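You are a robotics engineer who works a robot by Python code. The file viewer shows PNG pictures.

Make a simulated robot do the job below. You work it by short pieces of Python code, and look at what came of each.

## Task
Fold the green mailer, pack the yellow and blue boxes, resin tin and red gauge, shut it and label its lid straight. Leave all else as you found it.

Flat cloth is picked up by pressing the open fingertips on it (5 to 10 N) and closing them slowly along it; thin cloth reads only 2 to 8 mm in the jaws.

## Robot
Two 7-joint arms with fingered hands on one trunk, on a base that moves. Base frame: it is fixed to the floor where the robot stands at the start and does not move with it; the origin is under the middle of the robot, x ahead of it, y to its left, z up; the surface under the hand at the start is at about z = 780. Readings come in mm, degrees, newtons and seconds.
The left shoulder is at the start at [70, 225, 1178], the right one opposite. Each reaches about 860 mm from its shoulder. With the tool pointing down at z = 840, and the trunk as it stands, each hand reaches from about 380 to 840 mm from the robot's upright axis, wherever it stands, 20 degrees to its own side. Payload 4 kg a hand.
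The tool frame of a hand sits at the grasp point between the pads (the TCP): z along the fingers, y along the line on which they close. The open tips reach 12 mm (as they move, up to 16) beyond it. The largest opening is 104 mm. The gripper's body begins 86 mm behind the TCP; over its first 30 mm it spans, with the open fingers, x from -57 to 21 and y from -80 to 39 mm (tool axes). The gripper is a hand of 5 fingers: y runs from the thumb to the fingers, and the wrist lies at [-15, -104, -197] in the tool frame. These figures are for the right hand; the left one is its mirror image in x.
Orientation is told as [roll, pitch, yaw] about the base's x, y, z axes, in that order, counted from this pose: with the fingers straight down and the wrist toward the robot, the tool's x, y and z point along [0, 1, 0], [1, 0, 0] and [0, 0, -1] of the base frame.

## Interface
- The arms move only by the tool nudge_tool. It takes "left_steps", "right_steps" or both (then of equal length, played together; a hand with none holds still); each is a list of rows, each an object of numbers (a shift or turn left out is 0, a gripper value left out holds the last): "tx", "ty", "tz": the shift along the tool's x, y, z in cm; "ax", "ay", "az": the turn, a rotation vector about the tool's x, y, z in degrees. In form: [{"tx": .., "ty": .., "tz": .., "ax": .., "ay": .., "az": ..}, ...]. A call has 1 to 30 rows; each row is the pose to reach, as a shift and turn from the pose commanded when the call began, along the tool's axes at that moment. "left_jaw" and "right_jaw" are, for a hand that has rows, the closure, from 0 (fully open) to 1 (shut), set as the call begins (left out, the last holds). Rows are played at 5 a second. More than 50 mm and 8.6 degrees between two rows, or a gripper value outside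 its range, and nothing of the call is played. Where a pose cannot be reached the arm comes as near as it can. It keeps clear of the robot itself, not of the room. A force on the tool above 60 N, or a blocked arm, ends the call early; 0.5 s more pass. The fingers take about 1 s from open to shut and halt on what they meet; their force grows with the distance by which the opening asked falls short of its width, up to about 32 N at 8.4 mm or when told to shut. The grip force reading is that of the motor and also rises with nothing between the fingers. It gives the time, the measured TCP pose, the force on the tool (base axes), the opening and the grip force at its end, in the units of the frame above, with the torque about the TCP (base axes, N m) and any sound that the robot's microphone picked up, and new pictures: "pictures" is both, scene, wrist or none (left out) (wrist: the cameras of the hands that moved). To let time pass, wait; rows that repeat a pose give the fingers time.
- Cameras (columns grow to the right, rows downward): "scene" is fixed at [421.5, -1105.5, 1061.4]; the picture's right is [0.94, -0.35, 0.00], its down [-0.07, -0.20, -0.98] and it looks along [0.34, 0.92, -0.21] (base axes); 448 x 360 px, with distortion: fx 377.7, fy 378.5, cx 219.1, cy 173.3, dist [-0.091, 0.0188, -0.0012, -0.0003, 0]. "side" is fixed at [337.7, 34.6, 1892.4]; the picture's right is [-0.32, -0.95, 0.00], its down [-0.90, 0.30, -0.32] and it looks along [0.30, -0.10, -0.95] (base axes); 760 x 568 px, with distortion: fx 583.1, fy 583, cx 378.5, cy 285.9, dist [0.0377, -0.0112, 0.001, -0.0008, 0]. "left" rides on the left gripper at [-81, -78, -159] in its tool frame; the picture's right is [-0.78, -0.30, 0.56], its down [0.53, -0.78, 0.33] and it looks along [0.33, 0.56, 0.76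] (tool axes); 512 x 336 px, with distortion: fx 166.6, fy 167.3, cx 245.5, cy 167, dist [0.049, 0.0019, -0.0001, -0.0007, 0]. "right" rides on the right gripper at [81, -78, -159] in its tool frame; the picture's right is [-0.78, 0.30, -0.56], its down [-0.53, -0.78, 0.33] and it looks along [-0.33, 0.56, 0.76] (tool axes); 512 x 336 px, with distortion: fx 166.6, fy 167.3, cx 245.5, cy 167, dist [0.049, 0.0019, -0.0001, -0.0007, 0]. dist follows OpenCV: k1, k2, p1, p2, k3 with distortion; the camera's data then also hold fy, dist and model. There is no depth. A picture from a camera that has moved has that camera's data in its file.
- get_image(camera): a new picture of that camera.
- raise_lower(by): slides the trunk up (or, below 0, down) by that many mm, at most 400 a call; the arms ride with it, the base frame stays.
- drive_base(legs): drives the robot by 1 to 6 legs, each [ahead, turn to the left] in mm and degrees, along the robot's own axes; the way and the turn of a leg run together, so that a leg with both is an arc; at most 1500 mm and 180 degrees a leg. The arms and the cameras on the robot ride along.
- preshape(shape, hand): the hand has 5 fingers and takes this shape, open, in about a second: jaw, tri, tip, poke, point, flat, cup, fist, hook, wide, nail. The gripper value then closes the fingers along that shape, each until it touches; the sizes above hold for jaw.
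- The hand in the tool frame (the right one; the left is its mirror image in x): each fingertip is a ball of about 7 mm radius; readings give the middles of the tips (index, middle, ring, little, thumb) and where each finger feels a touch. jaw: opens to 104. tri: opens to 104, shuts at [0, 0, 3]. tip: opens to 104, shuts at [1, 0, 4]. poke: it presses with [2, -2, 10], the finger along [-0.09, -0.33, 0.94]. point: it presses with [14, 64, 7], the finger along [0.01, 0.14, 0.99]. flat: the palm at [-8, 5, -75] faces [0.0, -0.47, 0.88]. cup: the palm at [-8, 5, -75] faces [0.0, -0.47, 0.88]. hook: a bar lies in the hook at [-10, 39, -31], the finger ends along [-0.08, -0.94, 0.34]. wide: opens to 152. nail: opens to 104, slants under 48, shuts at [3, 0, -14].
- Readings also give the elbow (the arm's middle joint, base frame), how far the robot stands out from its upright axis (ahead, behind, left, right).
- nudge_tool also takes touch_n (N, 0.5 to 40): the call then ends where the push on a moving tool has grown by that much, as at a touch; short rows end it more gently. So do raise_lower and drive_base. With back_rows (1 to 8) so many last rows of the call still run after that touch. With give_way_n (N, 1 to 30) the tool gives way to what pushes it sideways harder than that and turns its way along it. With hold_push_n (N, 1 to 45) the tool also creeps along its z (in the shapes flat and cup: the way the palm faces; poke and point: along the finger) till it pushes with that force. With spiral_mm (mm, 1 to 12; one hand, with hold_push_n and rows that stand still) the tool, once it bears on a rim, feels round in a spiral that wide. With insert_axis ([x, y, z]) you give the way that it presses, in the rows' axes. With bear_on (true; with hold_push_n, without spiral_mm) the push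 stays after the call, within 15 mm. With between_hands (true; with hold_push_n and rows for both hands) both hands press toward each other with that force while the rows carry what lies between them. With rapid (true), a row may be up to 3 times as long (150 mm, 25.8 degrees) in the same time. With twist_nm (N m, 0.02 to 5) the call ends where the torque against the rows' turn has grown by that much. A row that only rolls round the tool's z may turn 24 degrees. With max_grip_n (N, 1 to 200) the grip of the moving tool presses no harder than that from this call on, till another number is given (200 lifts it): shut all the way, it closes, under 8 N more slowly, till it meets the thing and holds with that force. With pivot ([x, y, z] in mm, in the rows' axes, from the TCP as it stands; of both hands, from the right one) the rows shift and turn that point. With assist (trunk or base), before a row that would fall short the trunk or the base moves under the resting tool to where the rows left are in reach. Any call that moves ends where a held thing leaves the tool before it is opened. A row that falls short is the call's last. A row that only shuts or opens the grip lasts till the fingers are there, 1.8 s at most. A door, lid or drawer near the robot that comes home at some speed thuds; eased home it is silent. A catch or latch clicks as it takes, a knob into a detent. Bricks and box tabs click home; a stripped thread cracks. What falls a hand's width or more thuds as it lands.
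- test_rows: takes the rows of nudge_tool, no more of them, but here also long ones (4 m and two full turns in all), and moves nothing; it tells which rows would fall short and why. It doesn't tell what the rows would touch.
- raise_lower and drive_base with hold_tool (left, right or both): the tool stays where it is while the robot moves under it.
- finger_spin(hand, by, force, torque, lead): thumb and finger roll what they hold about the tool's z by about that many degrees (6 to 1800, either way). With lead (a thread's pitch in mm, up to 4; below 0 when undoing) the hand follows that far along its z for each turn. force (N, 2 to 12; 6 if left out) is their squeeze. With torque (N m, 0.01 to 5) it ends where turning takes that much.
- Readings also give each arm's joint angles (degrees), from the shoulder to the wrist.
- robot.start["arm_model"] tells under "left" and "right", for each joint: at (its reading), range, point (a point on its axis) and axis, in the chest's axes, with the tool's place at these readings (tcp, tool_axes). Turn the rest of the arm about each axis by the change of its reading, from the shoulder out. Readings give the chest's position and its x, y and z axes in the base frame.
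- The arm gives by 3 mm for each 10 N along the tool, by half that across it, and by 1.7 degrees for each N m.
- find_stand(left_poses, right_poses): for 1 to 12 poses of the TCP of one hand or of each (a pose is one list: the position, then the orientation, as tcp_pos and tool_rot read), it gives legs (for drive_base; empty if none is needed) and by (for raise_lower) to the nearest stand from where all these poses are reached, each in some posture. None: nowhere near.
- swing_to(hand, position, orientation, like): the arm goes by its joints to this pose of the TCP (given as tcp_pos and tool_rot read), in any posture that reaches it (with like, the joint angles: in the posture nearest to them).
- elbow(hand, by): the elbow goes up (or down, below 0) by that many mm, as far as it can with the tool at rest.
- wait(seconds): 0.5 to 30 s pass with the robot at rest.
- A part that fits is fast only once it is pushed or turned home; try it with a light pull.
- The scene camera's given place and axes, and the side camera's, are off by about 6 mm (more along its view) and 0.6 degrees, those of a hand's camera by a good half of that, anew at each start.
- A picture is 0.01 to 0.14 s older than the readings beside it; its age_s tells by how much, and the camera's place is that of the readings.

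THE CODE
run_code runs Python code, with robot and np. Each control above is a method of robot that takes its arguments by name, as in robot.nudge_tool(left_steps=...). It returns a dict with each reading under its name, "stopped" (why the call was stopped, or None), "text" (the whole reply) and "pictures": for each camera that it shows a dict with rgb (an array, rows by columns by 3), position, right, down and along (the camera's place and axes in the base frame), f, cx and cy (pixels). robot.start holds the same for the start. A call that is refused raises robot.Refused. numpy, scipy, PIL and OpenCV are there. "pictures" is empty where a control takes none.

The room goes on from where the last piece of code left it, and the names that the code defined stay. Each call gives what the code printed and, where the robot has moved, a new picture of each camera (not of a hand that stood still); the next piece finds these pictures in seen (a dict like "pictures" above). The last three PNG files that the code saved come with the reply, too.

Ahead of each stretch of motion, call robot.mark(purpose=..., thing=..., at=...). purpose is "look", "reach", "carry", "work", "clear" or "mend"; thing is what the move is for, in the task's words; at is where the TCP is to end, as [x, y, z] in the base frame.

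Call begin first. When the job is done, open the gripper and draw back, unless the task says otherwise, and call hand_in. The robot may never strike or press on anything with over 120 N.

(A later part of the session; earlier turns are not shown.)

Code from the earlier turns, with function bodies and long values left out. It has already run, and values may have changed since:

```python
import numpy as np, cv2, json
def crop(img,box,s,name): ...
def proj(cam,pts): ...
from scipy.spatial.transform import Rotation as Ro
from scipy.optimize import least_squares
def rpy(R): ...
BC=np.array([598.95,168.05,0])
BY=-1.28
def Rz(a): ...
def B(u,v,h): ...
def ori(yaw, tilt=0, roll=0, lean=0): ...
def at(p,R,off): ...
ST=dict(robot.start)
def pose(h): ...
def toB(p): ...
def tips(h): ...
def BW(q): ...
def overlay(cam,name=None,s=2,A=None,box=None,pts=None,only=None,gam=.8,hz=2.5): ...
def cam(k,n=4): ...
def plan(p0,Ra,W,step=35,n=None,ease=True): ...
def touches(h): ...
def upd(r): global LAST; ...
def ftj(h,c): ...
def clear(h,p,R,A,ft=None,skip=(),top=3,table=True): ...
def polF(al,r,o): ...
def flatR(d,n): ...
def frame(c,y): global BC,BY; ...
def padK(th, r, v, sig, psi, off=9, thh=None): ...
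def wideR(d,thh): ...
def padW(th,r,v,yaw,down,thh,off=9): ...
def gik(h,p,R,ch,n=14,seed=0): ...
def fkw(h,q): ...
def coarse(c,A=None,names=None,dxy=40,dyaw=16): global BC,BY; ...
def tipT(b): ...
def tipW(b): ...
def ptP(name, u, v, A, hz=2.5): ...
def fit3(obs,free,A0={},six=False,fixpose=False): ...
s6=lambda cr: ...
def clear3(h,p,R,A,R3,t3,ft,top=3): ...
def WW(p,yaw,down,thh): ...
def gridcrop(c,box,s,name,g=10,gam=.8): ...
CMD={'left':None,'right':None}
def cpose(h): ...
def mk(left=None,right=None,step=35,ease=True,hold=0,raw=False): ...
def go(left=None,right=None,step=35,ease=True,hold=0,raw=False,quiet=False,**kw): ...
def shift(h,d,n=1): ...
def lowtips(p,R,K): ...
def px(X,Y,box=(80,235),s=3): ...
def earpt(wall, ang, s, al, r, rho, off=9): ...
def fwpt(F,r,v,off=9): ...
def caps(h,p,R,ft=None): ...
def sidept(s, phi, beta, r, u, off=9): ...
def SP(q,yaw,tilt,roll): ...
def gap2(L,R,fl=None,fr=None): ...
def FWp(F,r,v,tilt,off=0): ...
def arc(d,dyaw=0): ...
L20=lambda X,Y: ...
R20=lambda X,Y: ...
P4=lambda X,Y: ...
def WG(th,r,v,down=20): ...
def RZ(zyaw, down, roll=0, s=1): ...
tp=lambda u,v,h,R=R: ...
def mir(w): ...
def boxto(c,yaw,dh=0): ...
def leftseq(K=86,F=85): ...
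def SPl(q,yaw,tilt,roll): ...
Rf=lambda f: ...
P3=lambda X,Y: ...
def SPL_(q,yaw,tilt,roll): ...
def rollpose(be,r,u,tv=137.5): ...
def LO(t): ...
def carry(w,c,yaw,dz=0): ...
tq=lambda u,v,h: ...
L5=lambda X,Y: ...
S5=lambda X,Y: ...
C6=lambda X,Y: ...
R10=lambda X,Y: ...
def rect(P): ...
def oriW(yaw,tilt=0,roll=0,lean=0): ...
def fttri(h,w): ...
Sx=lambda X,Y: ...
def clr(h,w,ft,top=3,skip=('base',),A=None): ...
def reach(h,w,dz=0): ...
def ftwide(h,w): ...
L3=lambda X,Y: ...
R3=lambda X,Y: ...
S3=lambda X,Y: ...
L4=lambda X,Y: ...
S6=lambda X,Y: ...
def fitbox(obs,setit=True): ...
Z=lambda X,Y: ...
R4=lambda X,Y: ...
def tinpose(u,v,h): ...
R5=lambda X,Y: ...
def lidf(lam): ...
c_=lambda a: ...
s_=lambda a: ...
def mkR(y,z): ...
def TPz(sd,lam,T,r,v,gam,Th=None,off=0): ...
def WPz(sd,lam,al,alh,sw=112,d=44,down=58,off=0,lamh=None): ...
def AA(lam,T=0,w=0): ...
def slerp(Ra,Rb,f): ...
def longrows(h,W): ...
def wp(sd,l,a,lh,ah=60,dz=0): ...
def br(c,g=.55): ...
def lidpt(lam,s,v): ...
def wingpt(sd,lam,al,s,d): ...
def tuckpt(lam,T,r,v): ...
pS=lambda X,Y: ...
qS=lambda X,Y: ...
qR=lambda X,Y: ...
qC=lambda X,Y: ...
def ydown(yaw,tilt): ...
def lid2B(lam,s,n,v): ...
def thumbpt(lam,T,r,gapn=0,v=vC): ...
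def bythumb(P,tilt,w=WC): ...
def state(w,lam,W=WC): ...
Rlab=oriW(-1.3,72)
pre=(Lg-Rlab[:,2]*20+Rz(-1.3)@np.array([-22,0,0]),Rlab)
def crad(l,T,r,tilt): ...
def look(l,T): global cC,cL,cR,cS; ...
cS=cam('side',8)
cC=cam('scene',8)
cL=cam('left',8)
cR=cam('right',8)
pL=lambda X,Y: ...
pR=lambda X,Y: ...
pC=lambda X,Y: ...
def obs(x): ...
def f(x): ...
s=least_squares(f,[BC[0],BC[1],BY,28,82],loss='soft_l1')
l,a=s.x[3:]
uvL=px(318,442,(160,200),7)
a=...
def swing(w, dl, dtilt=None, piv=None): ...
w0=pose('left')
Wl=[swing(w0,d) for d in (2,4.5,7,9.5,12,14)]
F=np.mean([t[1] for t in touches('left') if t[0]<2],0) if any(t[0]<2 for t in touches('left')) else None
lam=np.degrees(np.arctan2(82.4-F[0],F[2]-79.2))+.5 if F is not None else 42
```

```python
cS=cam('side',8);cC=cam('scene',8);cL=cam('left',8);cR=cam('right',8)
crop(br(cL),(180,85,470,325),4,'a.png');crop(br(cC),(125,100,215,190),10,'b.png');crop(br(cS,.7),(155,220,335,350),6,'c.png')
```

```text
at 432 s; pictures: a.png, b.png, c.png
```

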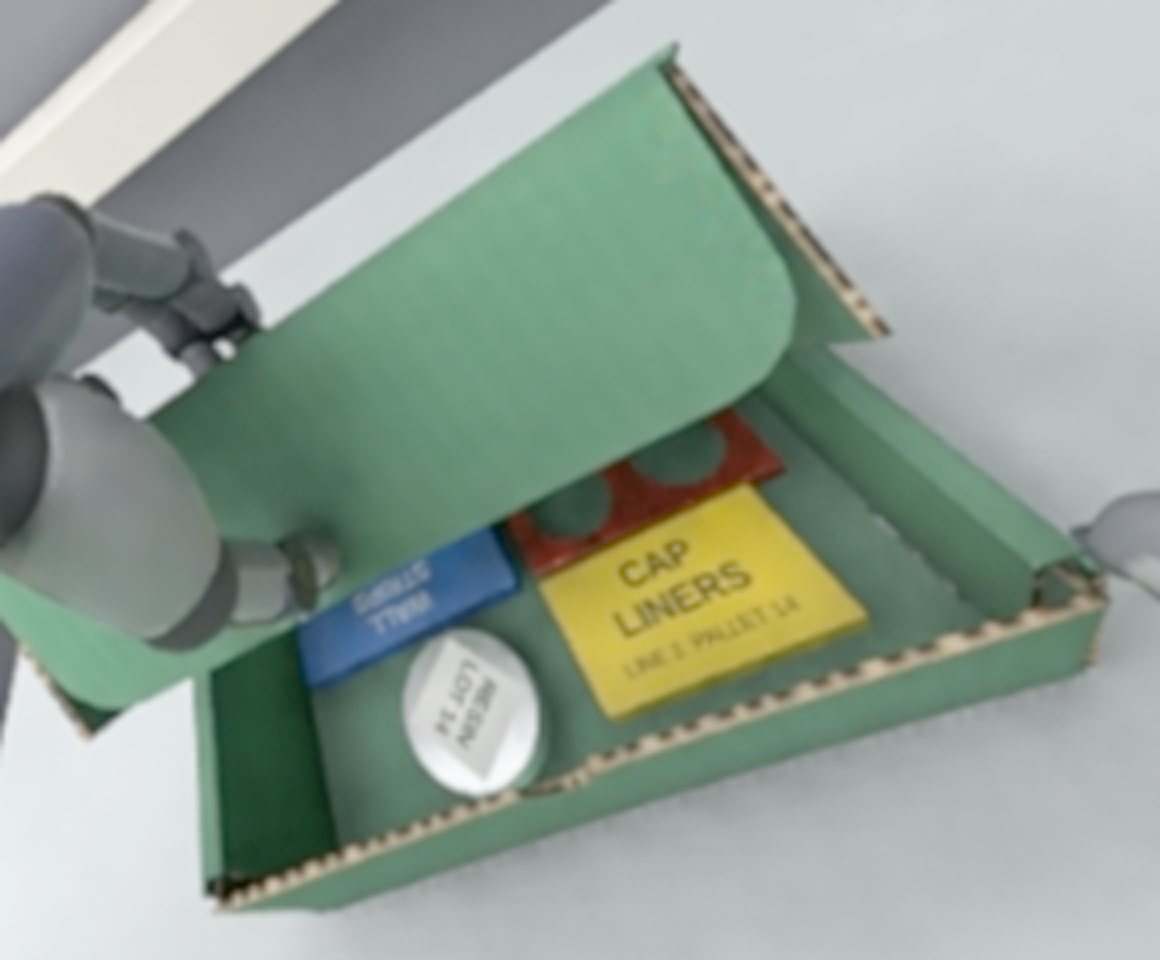

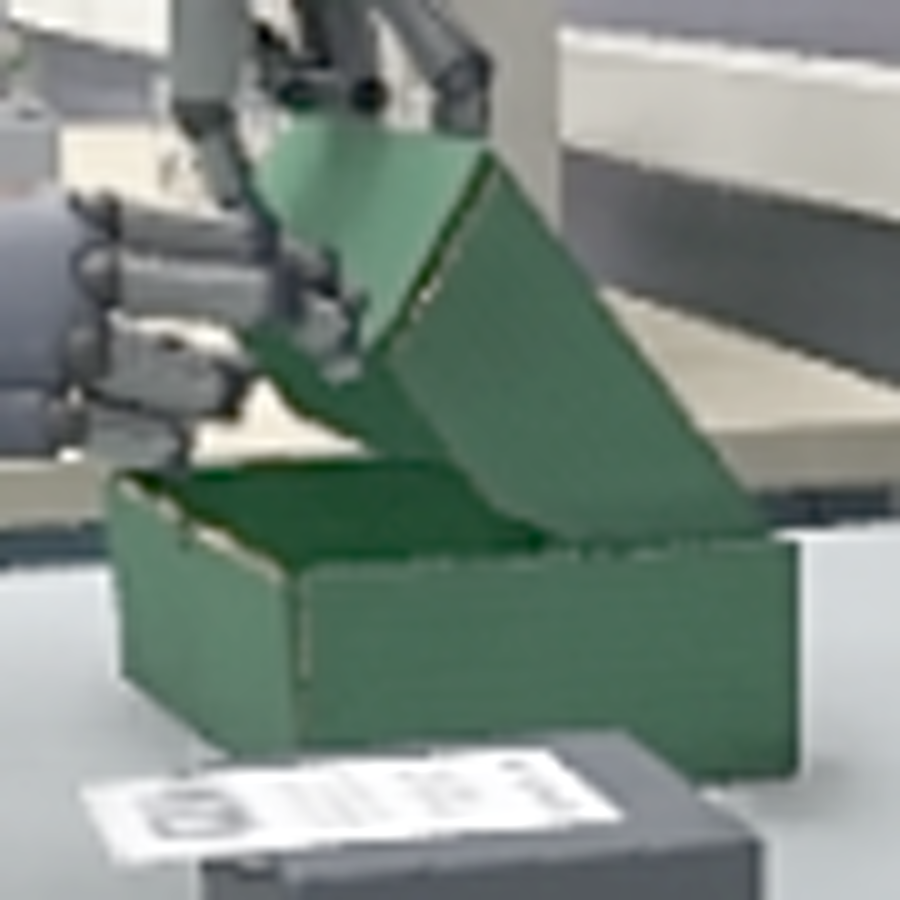

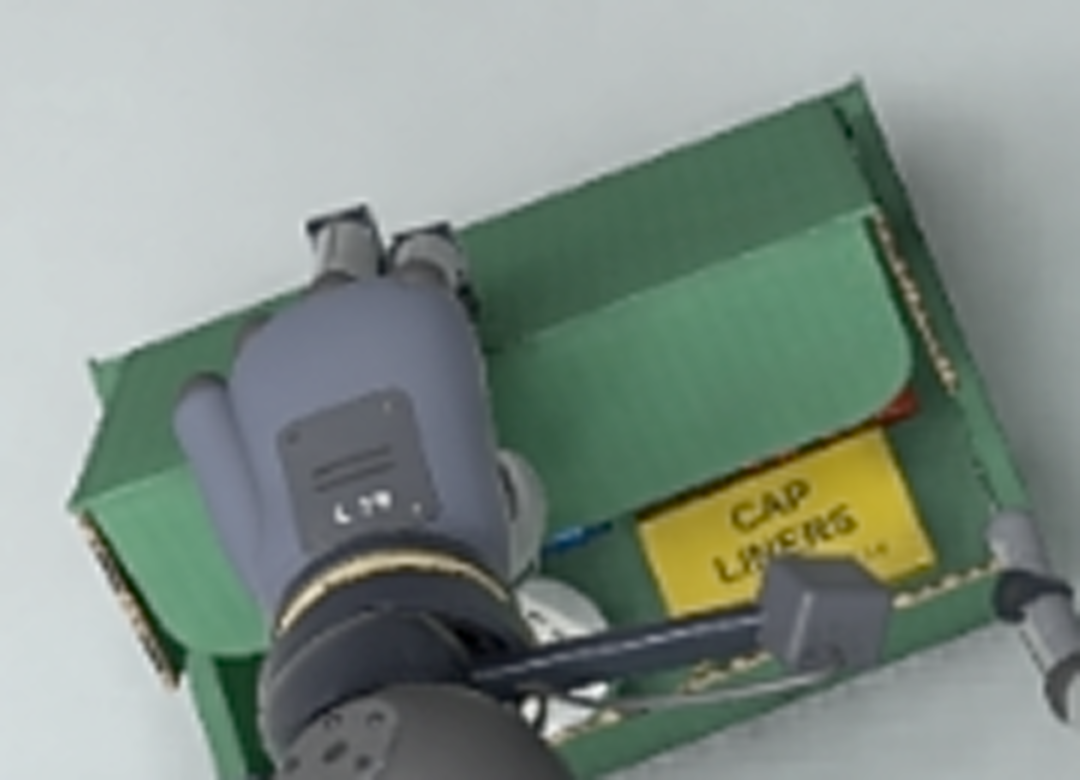

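```python
pL=lambda X,Y:px(X,Y,(180,85),4);pC=lambda X,Y:px(X,Y,(125,100),10);pS=lambda X,Y:px(X,Y,(155,220),6)
def obs(x):
    l,aL,aR=x[3:6]
    return [(cL,lidpt(l,160,-115),pL(678,43)),(cL,wingpt(-1,l,aR,129,68),pL(886,333)),(cL,wingpt(1,l,aL,129,68),pL(87,738)),(cL,(-87.5,-123.5,78),pL(1105,595)),(cL,(-87.5,123.5,78),pL(217,908)),(cL,(-82,-123.5,0),pL(1088,668)),(cL,(-82,123.5,0),pL(330,911)),
     (cC,lidpt(l,160,-115),pC(490,150)),(cC,(83,-126,80),pC(798,538)),(cC,(83,-126,0),pC(798,777)),(cC,(-87.5,123.5,78),pC(110,475)),(cC,(-87.5,-123.5,78),pC(286,578)),
     (cS,(84,126,80),pS(90,358)),(cS,(84,-126,80),pS(860,76)),(cS,lidpt(l,160,115),pS(70,505)),(cS,lidpt(l,160,-115),pS(877,205)),(cS,wingpt(1,l,aL,129,68),pS(175,686)),(cS,wingpt(-1,l,aR,129,68),pS(953,388))]
def f(x): return np.ravel([proj(c,np.array([x[0],x[1],780])+Rz(x[2])@np.array(q,float))[0]-uv for c,q,uv in obs(x)])
s=least_squares(f,[BC[0]-13,BC[1],BY,37,86,86],loss='soft_l1');print(s.x.round(1),s.fun.reshape(-1,2).round(1).tolist())
frame(s.x[:2],s.x[2]);lam=s.x[3]
def cstate(lam):
    H,sv,nv=lidf(lam);t=[toB(q)-H for q in tips('left')];o=[(round(q@sv,1),round(q@nv,1),round(q[1],1)) for q in (t[0],t[1],t[4])]
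    st,nt=o[2][:2];T=np.degrees(np.arctan2(nt,st-159)+np.arcsin(7.8/np.hypot(nt,st-159)))
    print('index,middle,thumb (s,n,v)',[tuple(map(float,x)) for x in o],'T',T.round(1),'r',np.sqrt(nt**2+(st-159)**2-7.8**2).round(1),'tip radius',np.hypot(159+71*c_(T),71*s_(T)).round(1))
cstate(lam)
def tuckfit(c,uvs,lam):
    from scipy.optimize import minimize_scalar
    def e(T):
        Q=proj(c,BW(np.array([tuckpt(lam,T,71,v) for v in np.linspace(-92,92,400)])));return sum(np.linalg.norm(Q-u,axis=1).min()**2 for u in uvs)
    Ts=np.arange(80,115,.5);E=[e(T) for T in Ts];return Ts[np.argmin(E)],round(min(E),1)
print(tuckfit(cL,[pL(700,414),pL(500,522),pL(200,676)],lam),tuckfit(cS,[pS(840,424),pS(560,537)],lam))
```

```text
[728.8 165.9   3.8  37.8  85.7  87.3] [[-0.4, -0.4], [-0.3, -0.5], [1.2, -0.6], [2.7, -0.2], [0.3, -0.1], [-2.1, 1.1], [3.8, -1.6], [-0.4, 0.2], [-0.4, -0.2], [-0.3, -0.1], [-0.8, -0.3], [-0.5, -0.0], [-0.0, -0.2], [-1.3, -0.4], [0.2, 1.2], [-0.5, 0.8], [-1.1, 1.0], [0.2, 0.3]]
index,middle,thumb (s,n,v) [(125.6, -5.3, 4.9), (124.6, -5.0, 21.5), (147.7, 54.2, 13.7)] T 109.9 r 54.8 tip radius 150.5
(np.float64(110.5), np.float64(1.5)) (np.float64(113.0), np.float64(0.3))
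at 432 s; pictures: none, as the robot has not moved
```

```python
yawH=2.4-BY
def byfing(lam,sf,tilt,w,nf=-5.3,v=13.2):
    R=ori(yawH,tilt);ft=np.array([0,w/2+8,3.9]);return (at(B(*lid2B(lam,sf,nf,v)),R,ft),R)
print(toB(byfing(37.8,125.1,17.2,47.2)[0]).round(1),toB(pose('left')[0]).round(1))
r=go(left=[byfing(l,sf,17.4,47.2) for l,sf in((40,124.9),(43,124.6),(46,124.2),(49,123.9))],raw=True,touch_n=22)
print(touches('left'));cstate(49)
if r['stopped'] is None:
    r=go(left=[byfing(l,123.6,t,41.5) for l,t in((51,18),(53.5,19),(56,20.5),(58,22))],raw=True,touch_n=22,left_jaw=.595)
    print(touches('left'));cstate(58)
look(58,103)
```

```text
[-21.5  14.  175.7] [-21.6  14.3 175.6]
left off aim [ 1.5 -0.4  1.4] CMD kept
t 433.5 stopped: None
  > left_touch: [[-8.7, 27.8, 7.0], [9.0, 27.1, 6.4], -, -, [0.0, -29.1, 6.2]]
  > left joints allow a turn about the tool's z of: [270.0, -20.0]
  > stops so far: 1, the hardest at 62 N
  left tcpB [-37.5  13.5 160.2] rot [-0.1, -17.6, 2.4] F [-0.9, -0.3, 5.3] w 50.4 g 1.7 q [51, 20, -77, 118, 0, -100, 80] elb [514, 488, 1031]
     indexB [ -5.8   3.8 166. ] thumbB [-69.6  14.7 147.1]
[(0, [-9.1, 4.1, 161.9]), (1, [-9.5, 21.8, 162.3]), (4, [-63.3, 14.2, 145.5])]
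index,middle,thumb (s,n,v) [(123.5, -7.7, 3.8), (122.8, -8.0, 21.8), (159.2, 48.5, 14.7)] T 99.0 r 47.9 tip radius 163.7
left off aim [ 0.6 -0.3  1.5] CMD kept
t 434.8 stopped: None
  > left_touch: [[-9.1, 25.9, 6.5], [7.5, 25.3, 7.7], -, -, [0.2, -24.8, 6.8]]
  > left joints allow a turn about the tool's z of: [280.0, -50.0]
  > stops so far: 1, the hardest at 62 N
  left tcpB [-47.2  13.6 143.6] rot [0.1, -22.2, 2.2] F [-0.8, -0.3, 4.9] w 45.8 g 5.7 q [49, 20, -83, 119, -8, -99, 83] elb [500, 491, 1023]
     indexB [-18.3   4.8 151.5] thumbB [-73.8  13.7 129.1]
[(0, [-21.0, 3.7, 147.4]), (1, [-20.7, 20.3, 146.0]), (4, [-67.6, 14.4, 127.9])]
index,middle,thumb (s,n,v) [(123.6, -8.0, 4.8), (123.1, -8.4, 21.4), (158.8, 40.5, 13.7)] T 101.4 r 39.7 tip radius 160.8
at 435 s; pictures: scene, left, side, a.png, b.png, c.png
```

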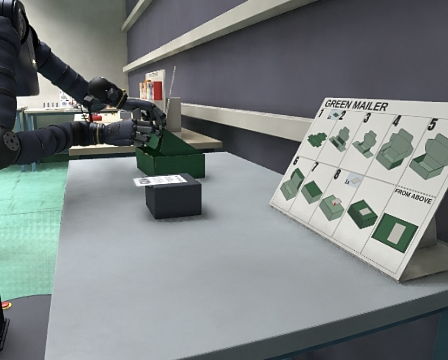

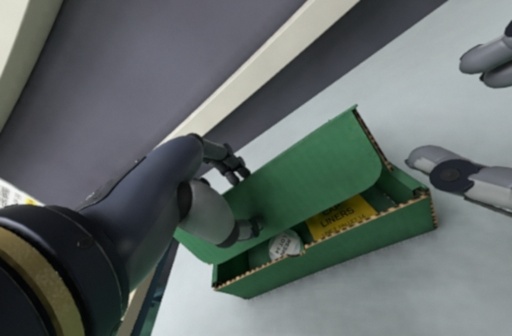

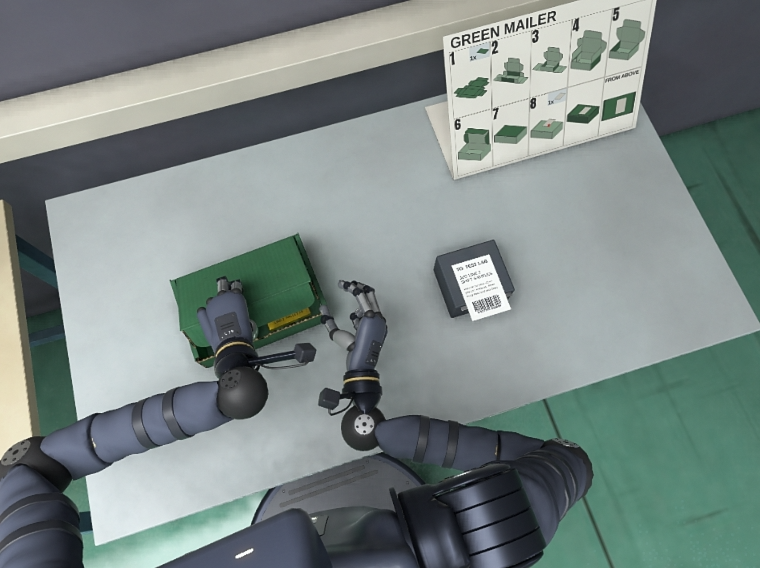

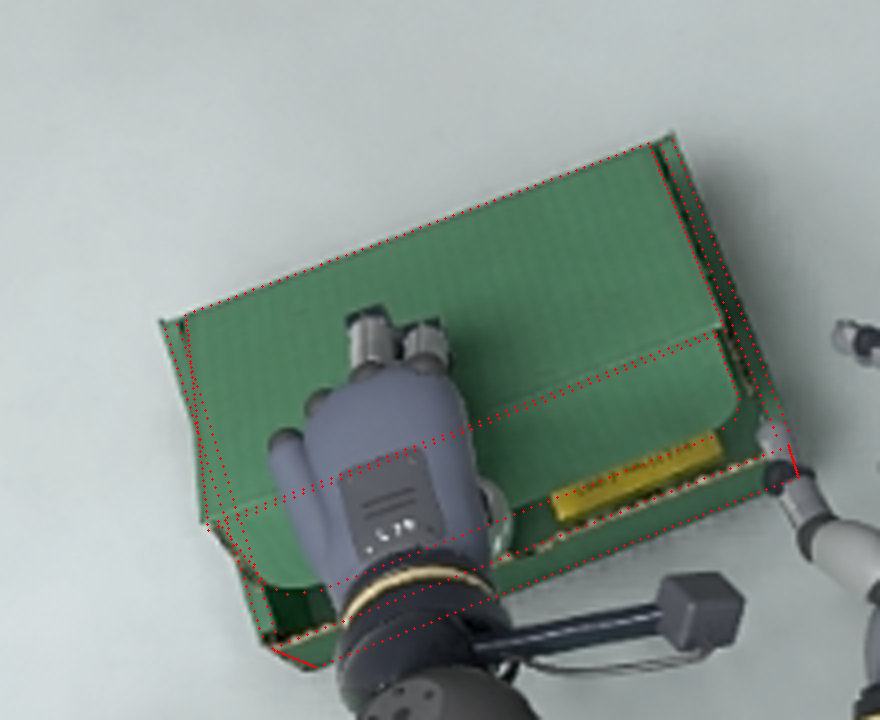

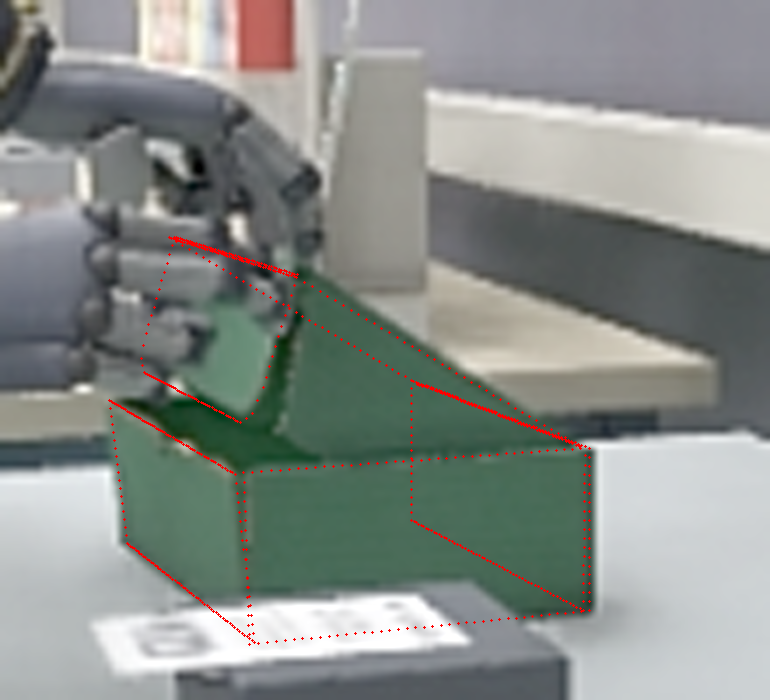

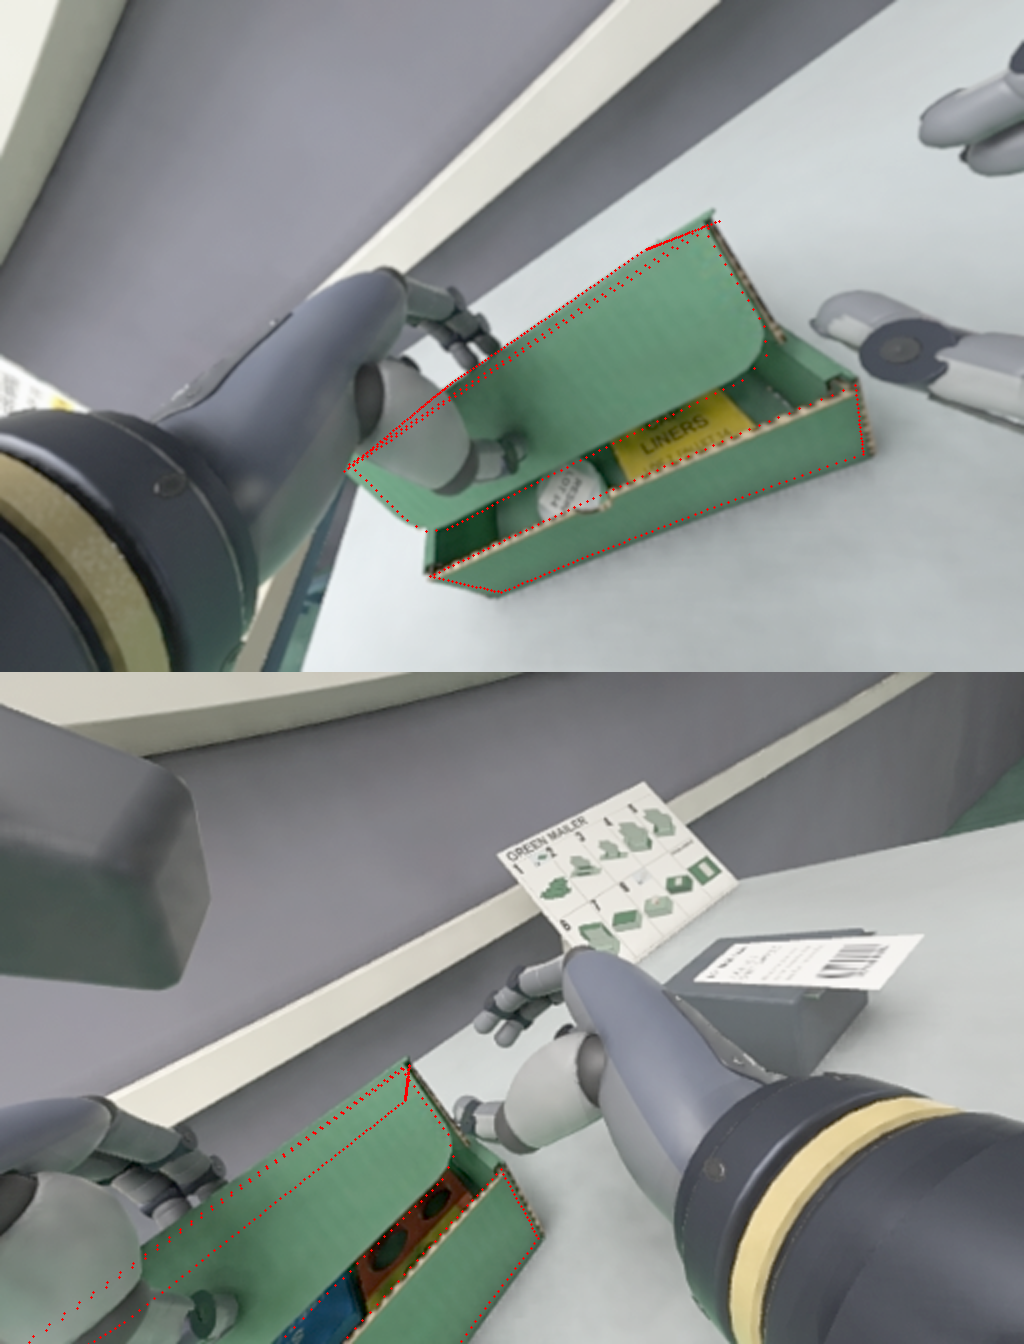

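```python
p,R=pose('right')
WRt=[(np.array([600,-50,935.]),slerp(R,Rlab,.3)),(np.array([525,-160,915.]),slerp(R,Rlab,.75)),(pre[0]+[-8,22,14],slerp(R,Rlab,.97)),pre]
PR=plan(p,R,WRt,35);n=len(PR)
ls=np.interp(np.arange(1,n+1),[0,1,n-1,n],[58,58.4,71,71.5])
PLf=[byfing(l,123.6,22+(l-58)*1.0,41.5) for l in ls]
t=robot.test_rows(**mk(PLf,PR,raw=True)[1])['text'];print(t)
g=[gap2(a,b,None,None) for a,b in zip(PLf,PR)];print(min(g))
print(clr('left',PLf[-1],None,A=AA(71.5,103,88),top=5))
print(min(clear('right',*b,AA(58,103,88),None,top=1)[0] for b in PR))
if t.startswith('every row') and min(g)[0]>15:
    r=go(left=PLf,right=PR,raw=True,right_jaw=.68)
    print(touches('left'));cstate(71)
    look(70.5,103)
```

```text
every row is in reach
left fingertips at the last pose, as now bent (base frame): [[698.0, 170.0, 903.0], [696.0, 187.0, 903.0], [629.0, 200.0, 933.0], [624.0, 212.0, 938.0], [648.0, 175.0, 869.0]]
right fingertips at the last pose, as now bent (base frame): [[532.0, -241.0, 883.0], [531.0, -259.0, 883.0], [465.0, -274.0, 870.0], [457.0, -286.0, 872.0], [514.0, -250.0, 833.0]]
(33.3, 'cam', 'cam')
[(-2.9, 'f0b', 'L'), (-2.6, 'f1b', 'L'), (-1.2, 'thumb', 'T'), (2.8, 'thumb', 'F'), (10.2, 'f3a', 'L')]
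(22.2, 'f0b', 'label')
left off aim [0.7 0.3 1.3] 
right off aim [ 2.1 -2.1 -0.9] 
t 437.6 stopped: None
  > left_touch: [[-7.8, 25.8, 7.1], [8.0, 27.4, 9.0], -, -, [0.5, -25.3, 6.2]]
  > left joints allow a turn about the tool's z of: [120.0, -60.0]
  > right joints allow a turn about the tool's z of: [20.0, -140.0]
  > stops so far: 1, the hardest at 62 N
  left tcpB [-58.1  14.1 111.3] rot [-0.1, -35.4, 2.1] F [-1.3, -0.3, 2.2] w 45.2 g 5.2 q [45, 21, -94, 115, -29, -97, 92] elb [487, 491, 1002]
     indexB [-31.8   5.3 125.7] thumbB [-80.9  14.8  91.9]
  right tcpB [-234.6 -402.5   79. ] rot [0.0, -72.1, -1.1] F [-0.4, 0.5, -0.4] w 32.3 g 0.1 q [-22, 70, -56, 96, -102, -94, 158] elb [225, -356, 1107]
     indexB [-223.2 -395.1   99.8] thumbB [-239.5 -401.7   55.6]
[(0, [-33.2, 5.5, 120.5]), (1, [-30.3, 21.3, 119.8]), (4, [-75.1, 15.1, 91.6])]
index,middle,thumb (s,n,v) [(123.0, -6.8, 5.3), (122.4, -7.1, 22.0), (158.5, 41.2, 14.8)] T 101.6 r 40.5 tip radius 160.6
at 438 s; pictures: scene, right, left, side, a.png, b.png, c.png
```

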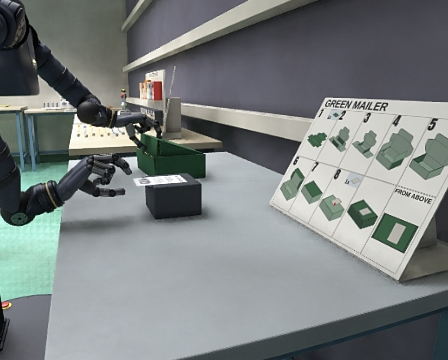

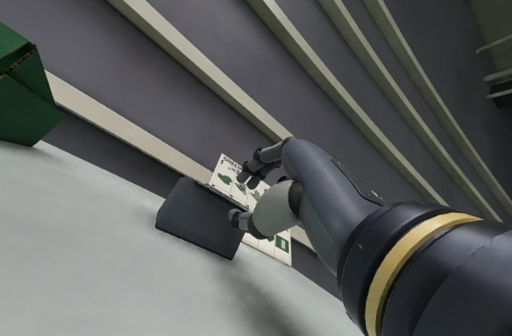

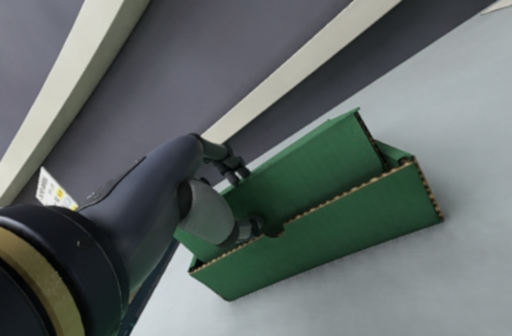

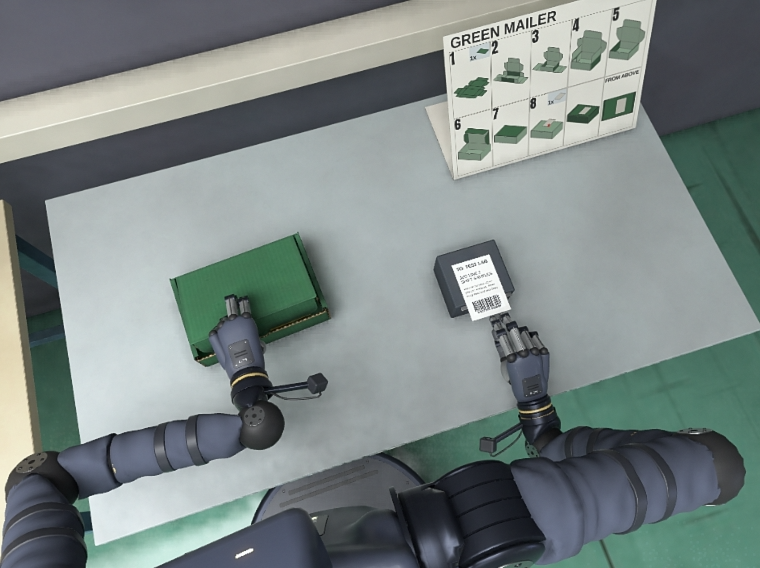

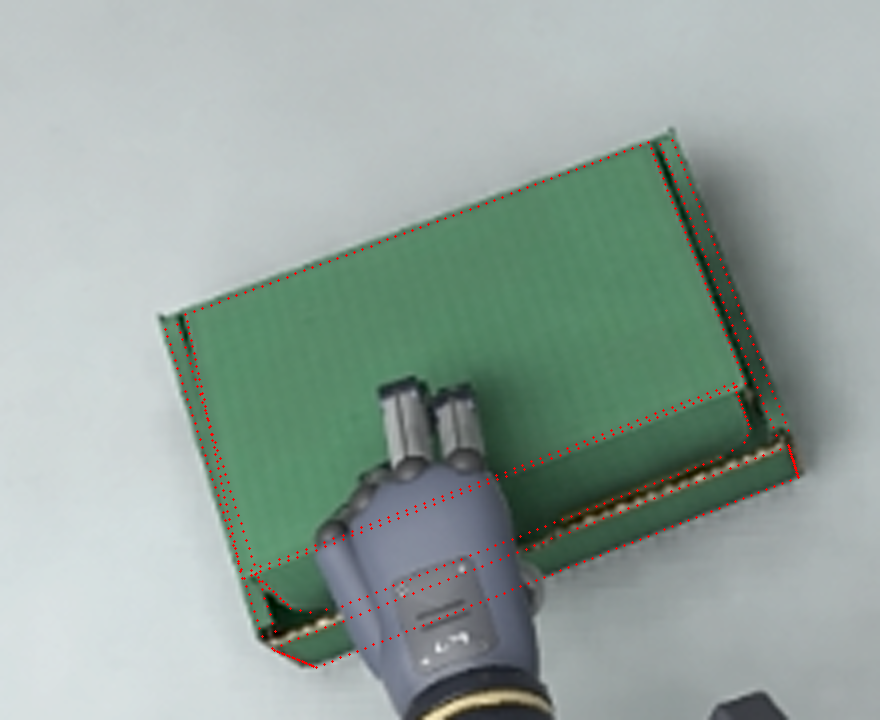

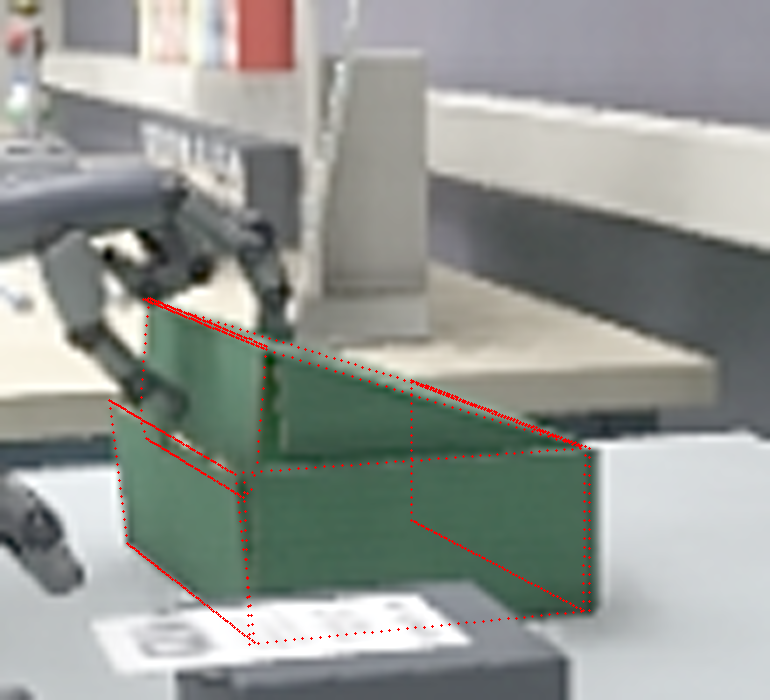

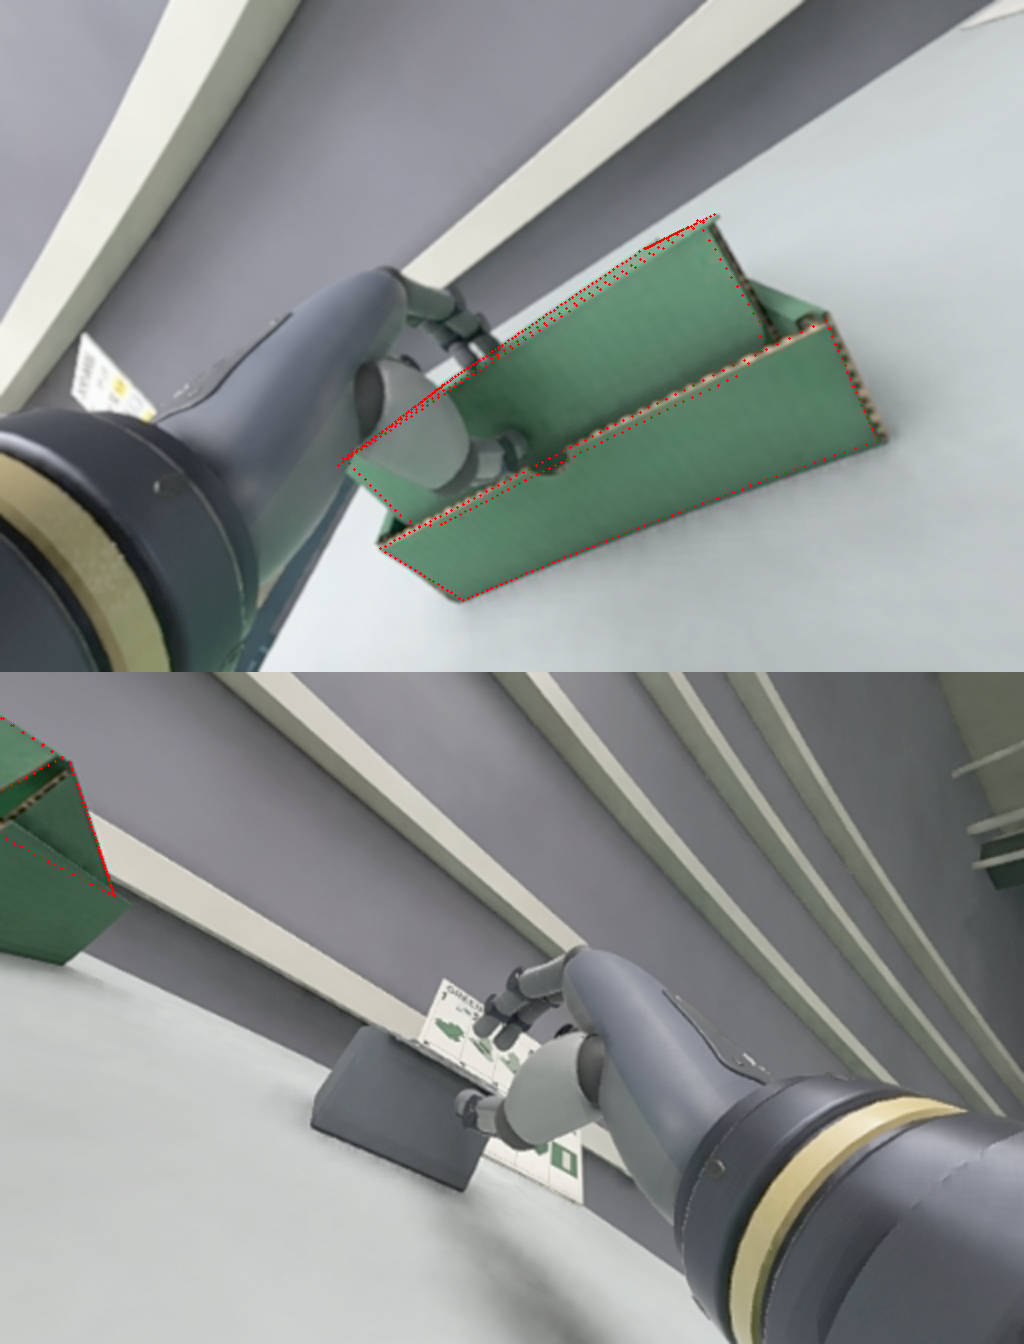

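```python
S3=[(71.8,123.2,31),(72.8,122.6,26),(74.5,121.9,21),(77,121.2,16),(80,120.4,11.5),(83,119.7,7.5),(86,119,4.5),(89,118.5,2),(91,118.2,1),(92,118.1,1)]
W3=[byfing(l,sf,t,42.5) for l,sf,t in S3]
ft=np.array(ST['left_fingertips'])
for w,x in zip(W3,S3): print(x,toB(w[0]+w[1]@ft[4]).round(0),clr('left',w,None,A=AA(x[0],92,88),top=2,skip=('base','L','T')))
t=robot.test_rows(**mk(W3,None,raw=True)[1])['text'];print(t)
robot.mark(purpose='work',thing='green mailer (press the lid home)',at=W3[-1][0].round().tolist())
if t.startswith('every row'):
    r=go(left=W3,raw=True,touch_n=16)
    print(touches('left'));cstate(90)
    look(90,87)
```

```text
(71.8, 123.2, 31) [-84.  14.  93.] [(5.4, 'thumb', 'F'), (50.2, 'thumb0', 'F')]
(72.8, 122.6, 26) [-87.  15.  96.] [(7.5, 'thumb', 'F'), (54.2, 'thumb0', 'F')]
(74.5, 121.9, 21) [-89.  15.  97.] [(8.8, 'thumb', 'F'), (56.8, 'thumb0', 'F')]
(77, 121.2, 16) [-92.  15.  97.] [(8.8, 'thumb', 'F'), (53.9, 'f0b', 'F')]
(80, 120.4, 11.5) [-93.  15.  95.] [(7.7, 'thumb', 'F'), (50.1, 'f0b', 'F')]
(83, 119.7, 7.5) [-95.  15.  93.] [(6.1, 'thumb', 'F'), (47.0, 'f0b', 'F')]
(86, 119, 4.5) [-95.  15.  89.] [(3.5, 'thumb', 'F'), (44.7, 'f0b', 'F')]
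(89, 118.5, 2) [-95.  15.  86.] [(0.8, 'thumb', 'F'), (43.3, 'f0b', 'F')]
(91, 118.2, 1) [-95.  15.  83.] [(-1.2, 'thumb', 'F'), (42.9, 'f0b', 'F')]
(92, 118.1, 1) [-95.  15.  81.] [(-2.2, 'thumb', 'F'), (42.7, 'f0b', 'F')]
every row is in reach
left fingertips at the last pose, as now bent (base frame): [[694.0, 169.0, 858.0], [693.0, 186.0, 859.0], [654.0, 200.0, 921.0], [653.0, 212.0, 927.0], [634.0, 175.0, 858.0]]
left off aim [ 0.1 -0.9  6.4] 
t 439.9 stopped: stopped in row 10 (left hand): the held thing left the tool; the commanded pose is now the measured one
  > left joints allow a turn about the tool's z of: [250.0, -30.0]
  > stops so far: 1, the hardest at 62 N
  > stopped in row 10 (left hand): the held thing left the tool; the commanded pose is now the measured one
  left tcpB [-65.1  13.1  90.2] rot [0.1, -2.5, 2.4] F [0.5, 0.1, 0.0] w 42.7 g 0.0 q [46, 19, -76, 112, 11, -96, 79] elb [496, 488, 1010]
     indexB [-36.9   3.   86.3] thumbB [-96.6  14.1  86.3]
[]
index,middle,thumb (s,n,v) [(119.3, -7.1, 3.0), (119.1, -9.3, 21.4), (179.0, -7.1, 14.1)] T 2.0 r 19.7 tip radius 230.0
at 440 s; pictures: scene, left, side, a.png, b.png, c.png
```

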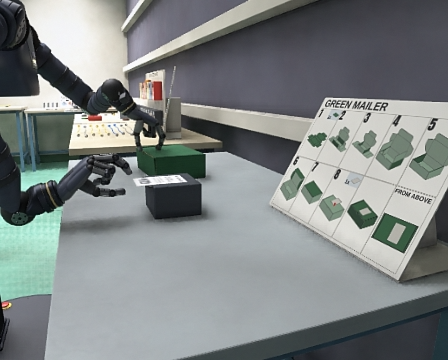

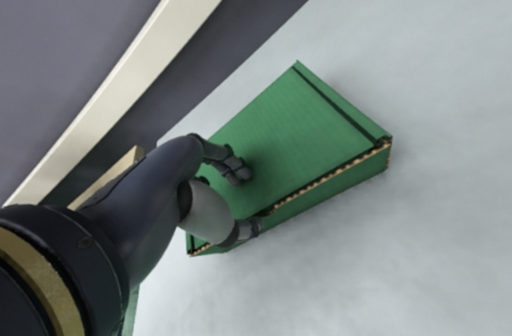

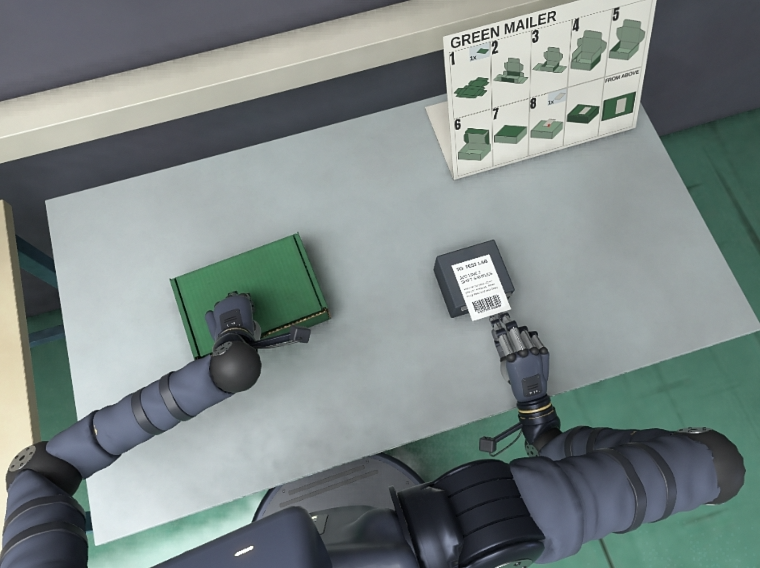

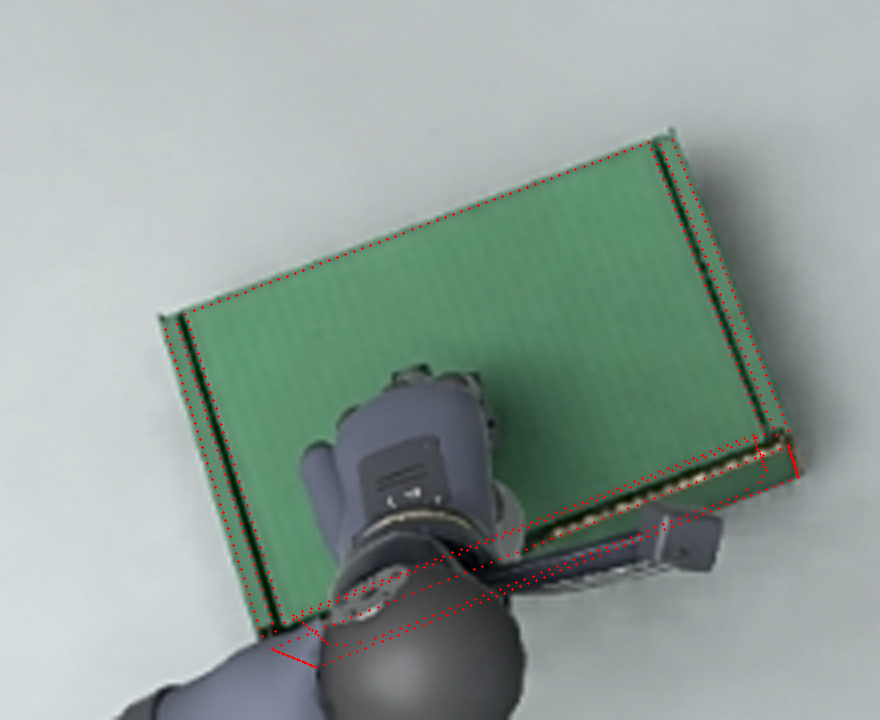

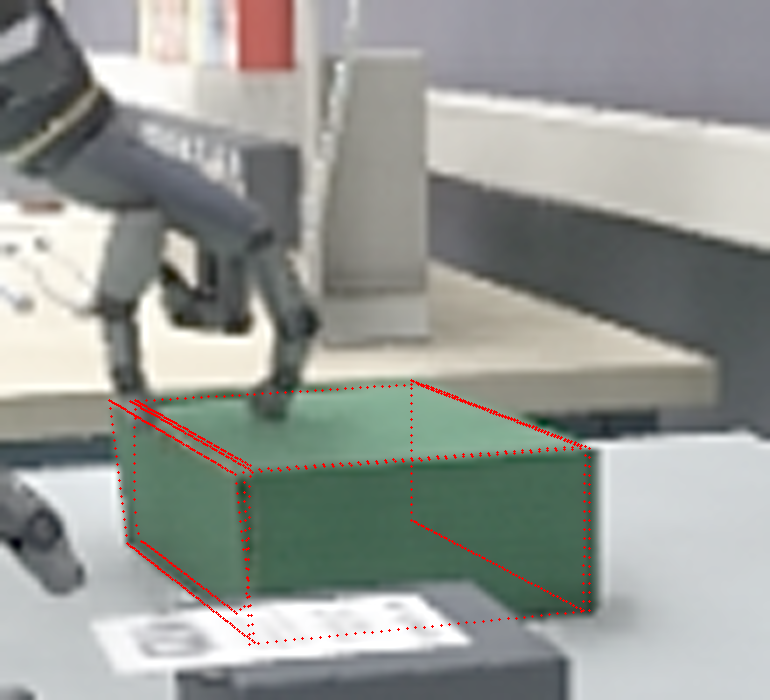

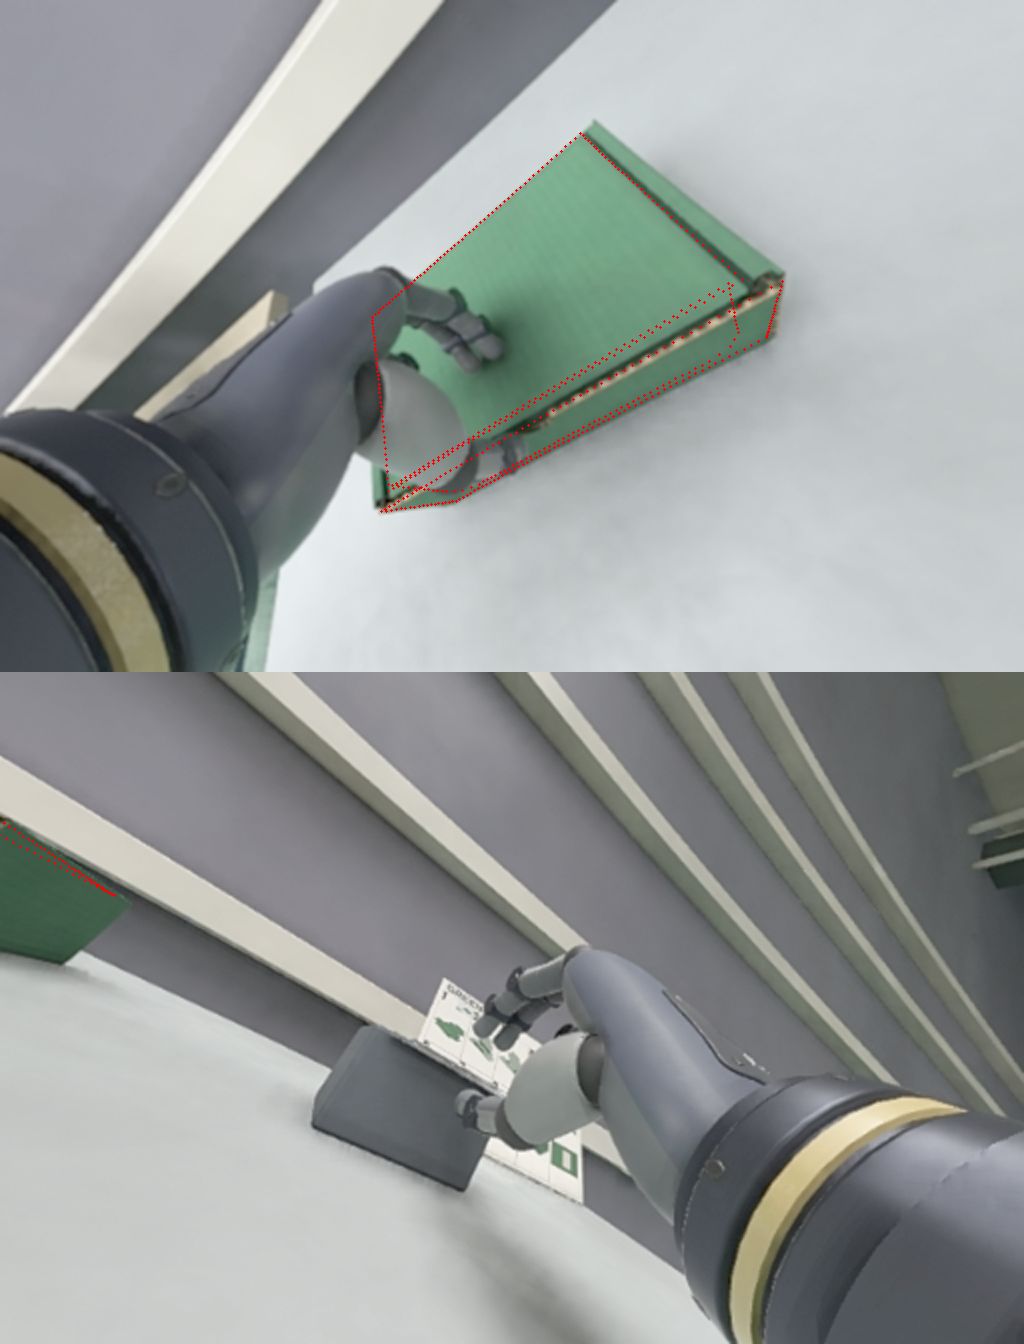

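```python
print(LAST['text'])
cS=cam('side',8);cC=cam('scene',8);cL=cam('left',8);cR=cam('right',8)
crop(br(cL,.7),(170,45,410,275),4,'a.png');crop(br(cC),(125,125,215,190),11,'b.png');crop(br(cS,.8),(160,220,340,370),6,'c.png')
```

```text
t: 439.9
left_tcp_pos: [663.0, 174.6, 870.2]
left_tool_rot: [0.1, -2.5, 2.4]
left_force: [0.5, 0.1, 0.0]
left_wrist_torque: [0.0, -0.02, 0.03]
left_grip_width: 42.7
left_grasp_force: 0.0
left_shape: tri
left_fingertips: [[-9.4, 28.2, 5.1], [9.0, 28.0, 2.9], [24.5, -6.5, -57.0], [36.6, -8.9, -61.8], [0.2, -31.7, 2.5]]
left_joint angles: [46.3, 19.3, -75.6, 112.0, 11.0, -96.4, 78.9]
left_elbow: [496.2, 487.5, 1010.2]
right_tcp_pos: [522.1, -251.2, 858.8]
right_tool_rot: [0.0, -72.0, -1.2]
right_force: [0.7, 0.1, -0.6]
right_wrist_torque: [0.01, 0.02, -0.01]
right_grip_width: 32.3
right_grasp_force: 0.0
right_shape: tri
right_fingertips: [[8.3, 23.1, 3.8], [-9.2, 24.3, 4.7], [-25.4, -6.8, -55.5], [-37.2, -7.4, -60.8], [0.4, -23.8, 2.5]]
right_joint angles: [-22.1, 70.6, -55.5, 96.5, -102.1, -93.8, 157.4]
right_elbow: [226.5, -358.9, 1104.4]
left joints allow a turn about the tool's z of: [250.0, -30.0]
trunk travel left (down, up): [-722.0, 218.0]
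robot x, y, heading: [195.4, 170.6, 0.2]
stands out: [532.0, 270.0, 380.0, 601.0]
chest position: [194.4, 171.3, 1227.2]
chest axes: [[1.0, 0.0005, -0.0001], [-0.0005, 1.0, 0.0002], [0.0001, -0.0002, 1.0]]
stops so far: 1, the hardest at 62 N
stopped in row 10 (left hand): the held thing left the tool; the commanded pose is now the measured one
at 440 s; pictures: a.png, b.png, c.png
```

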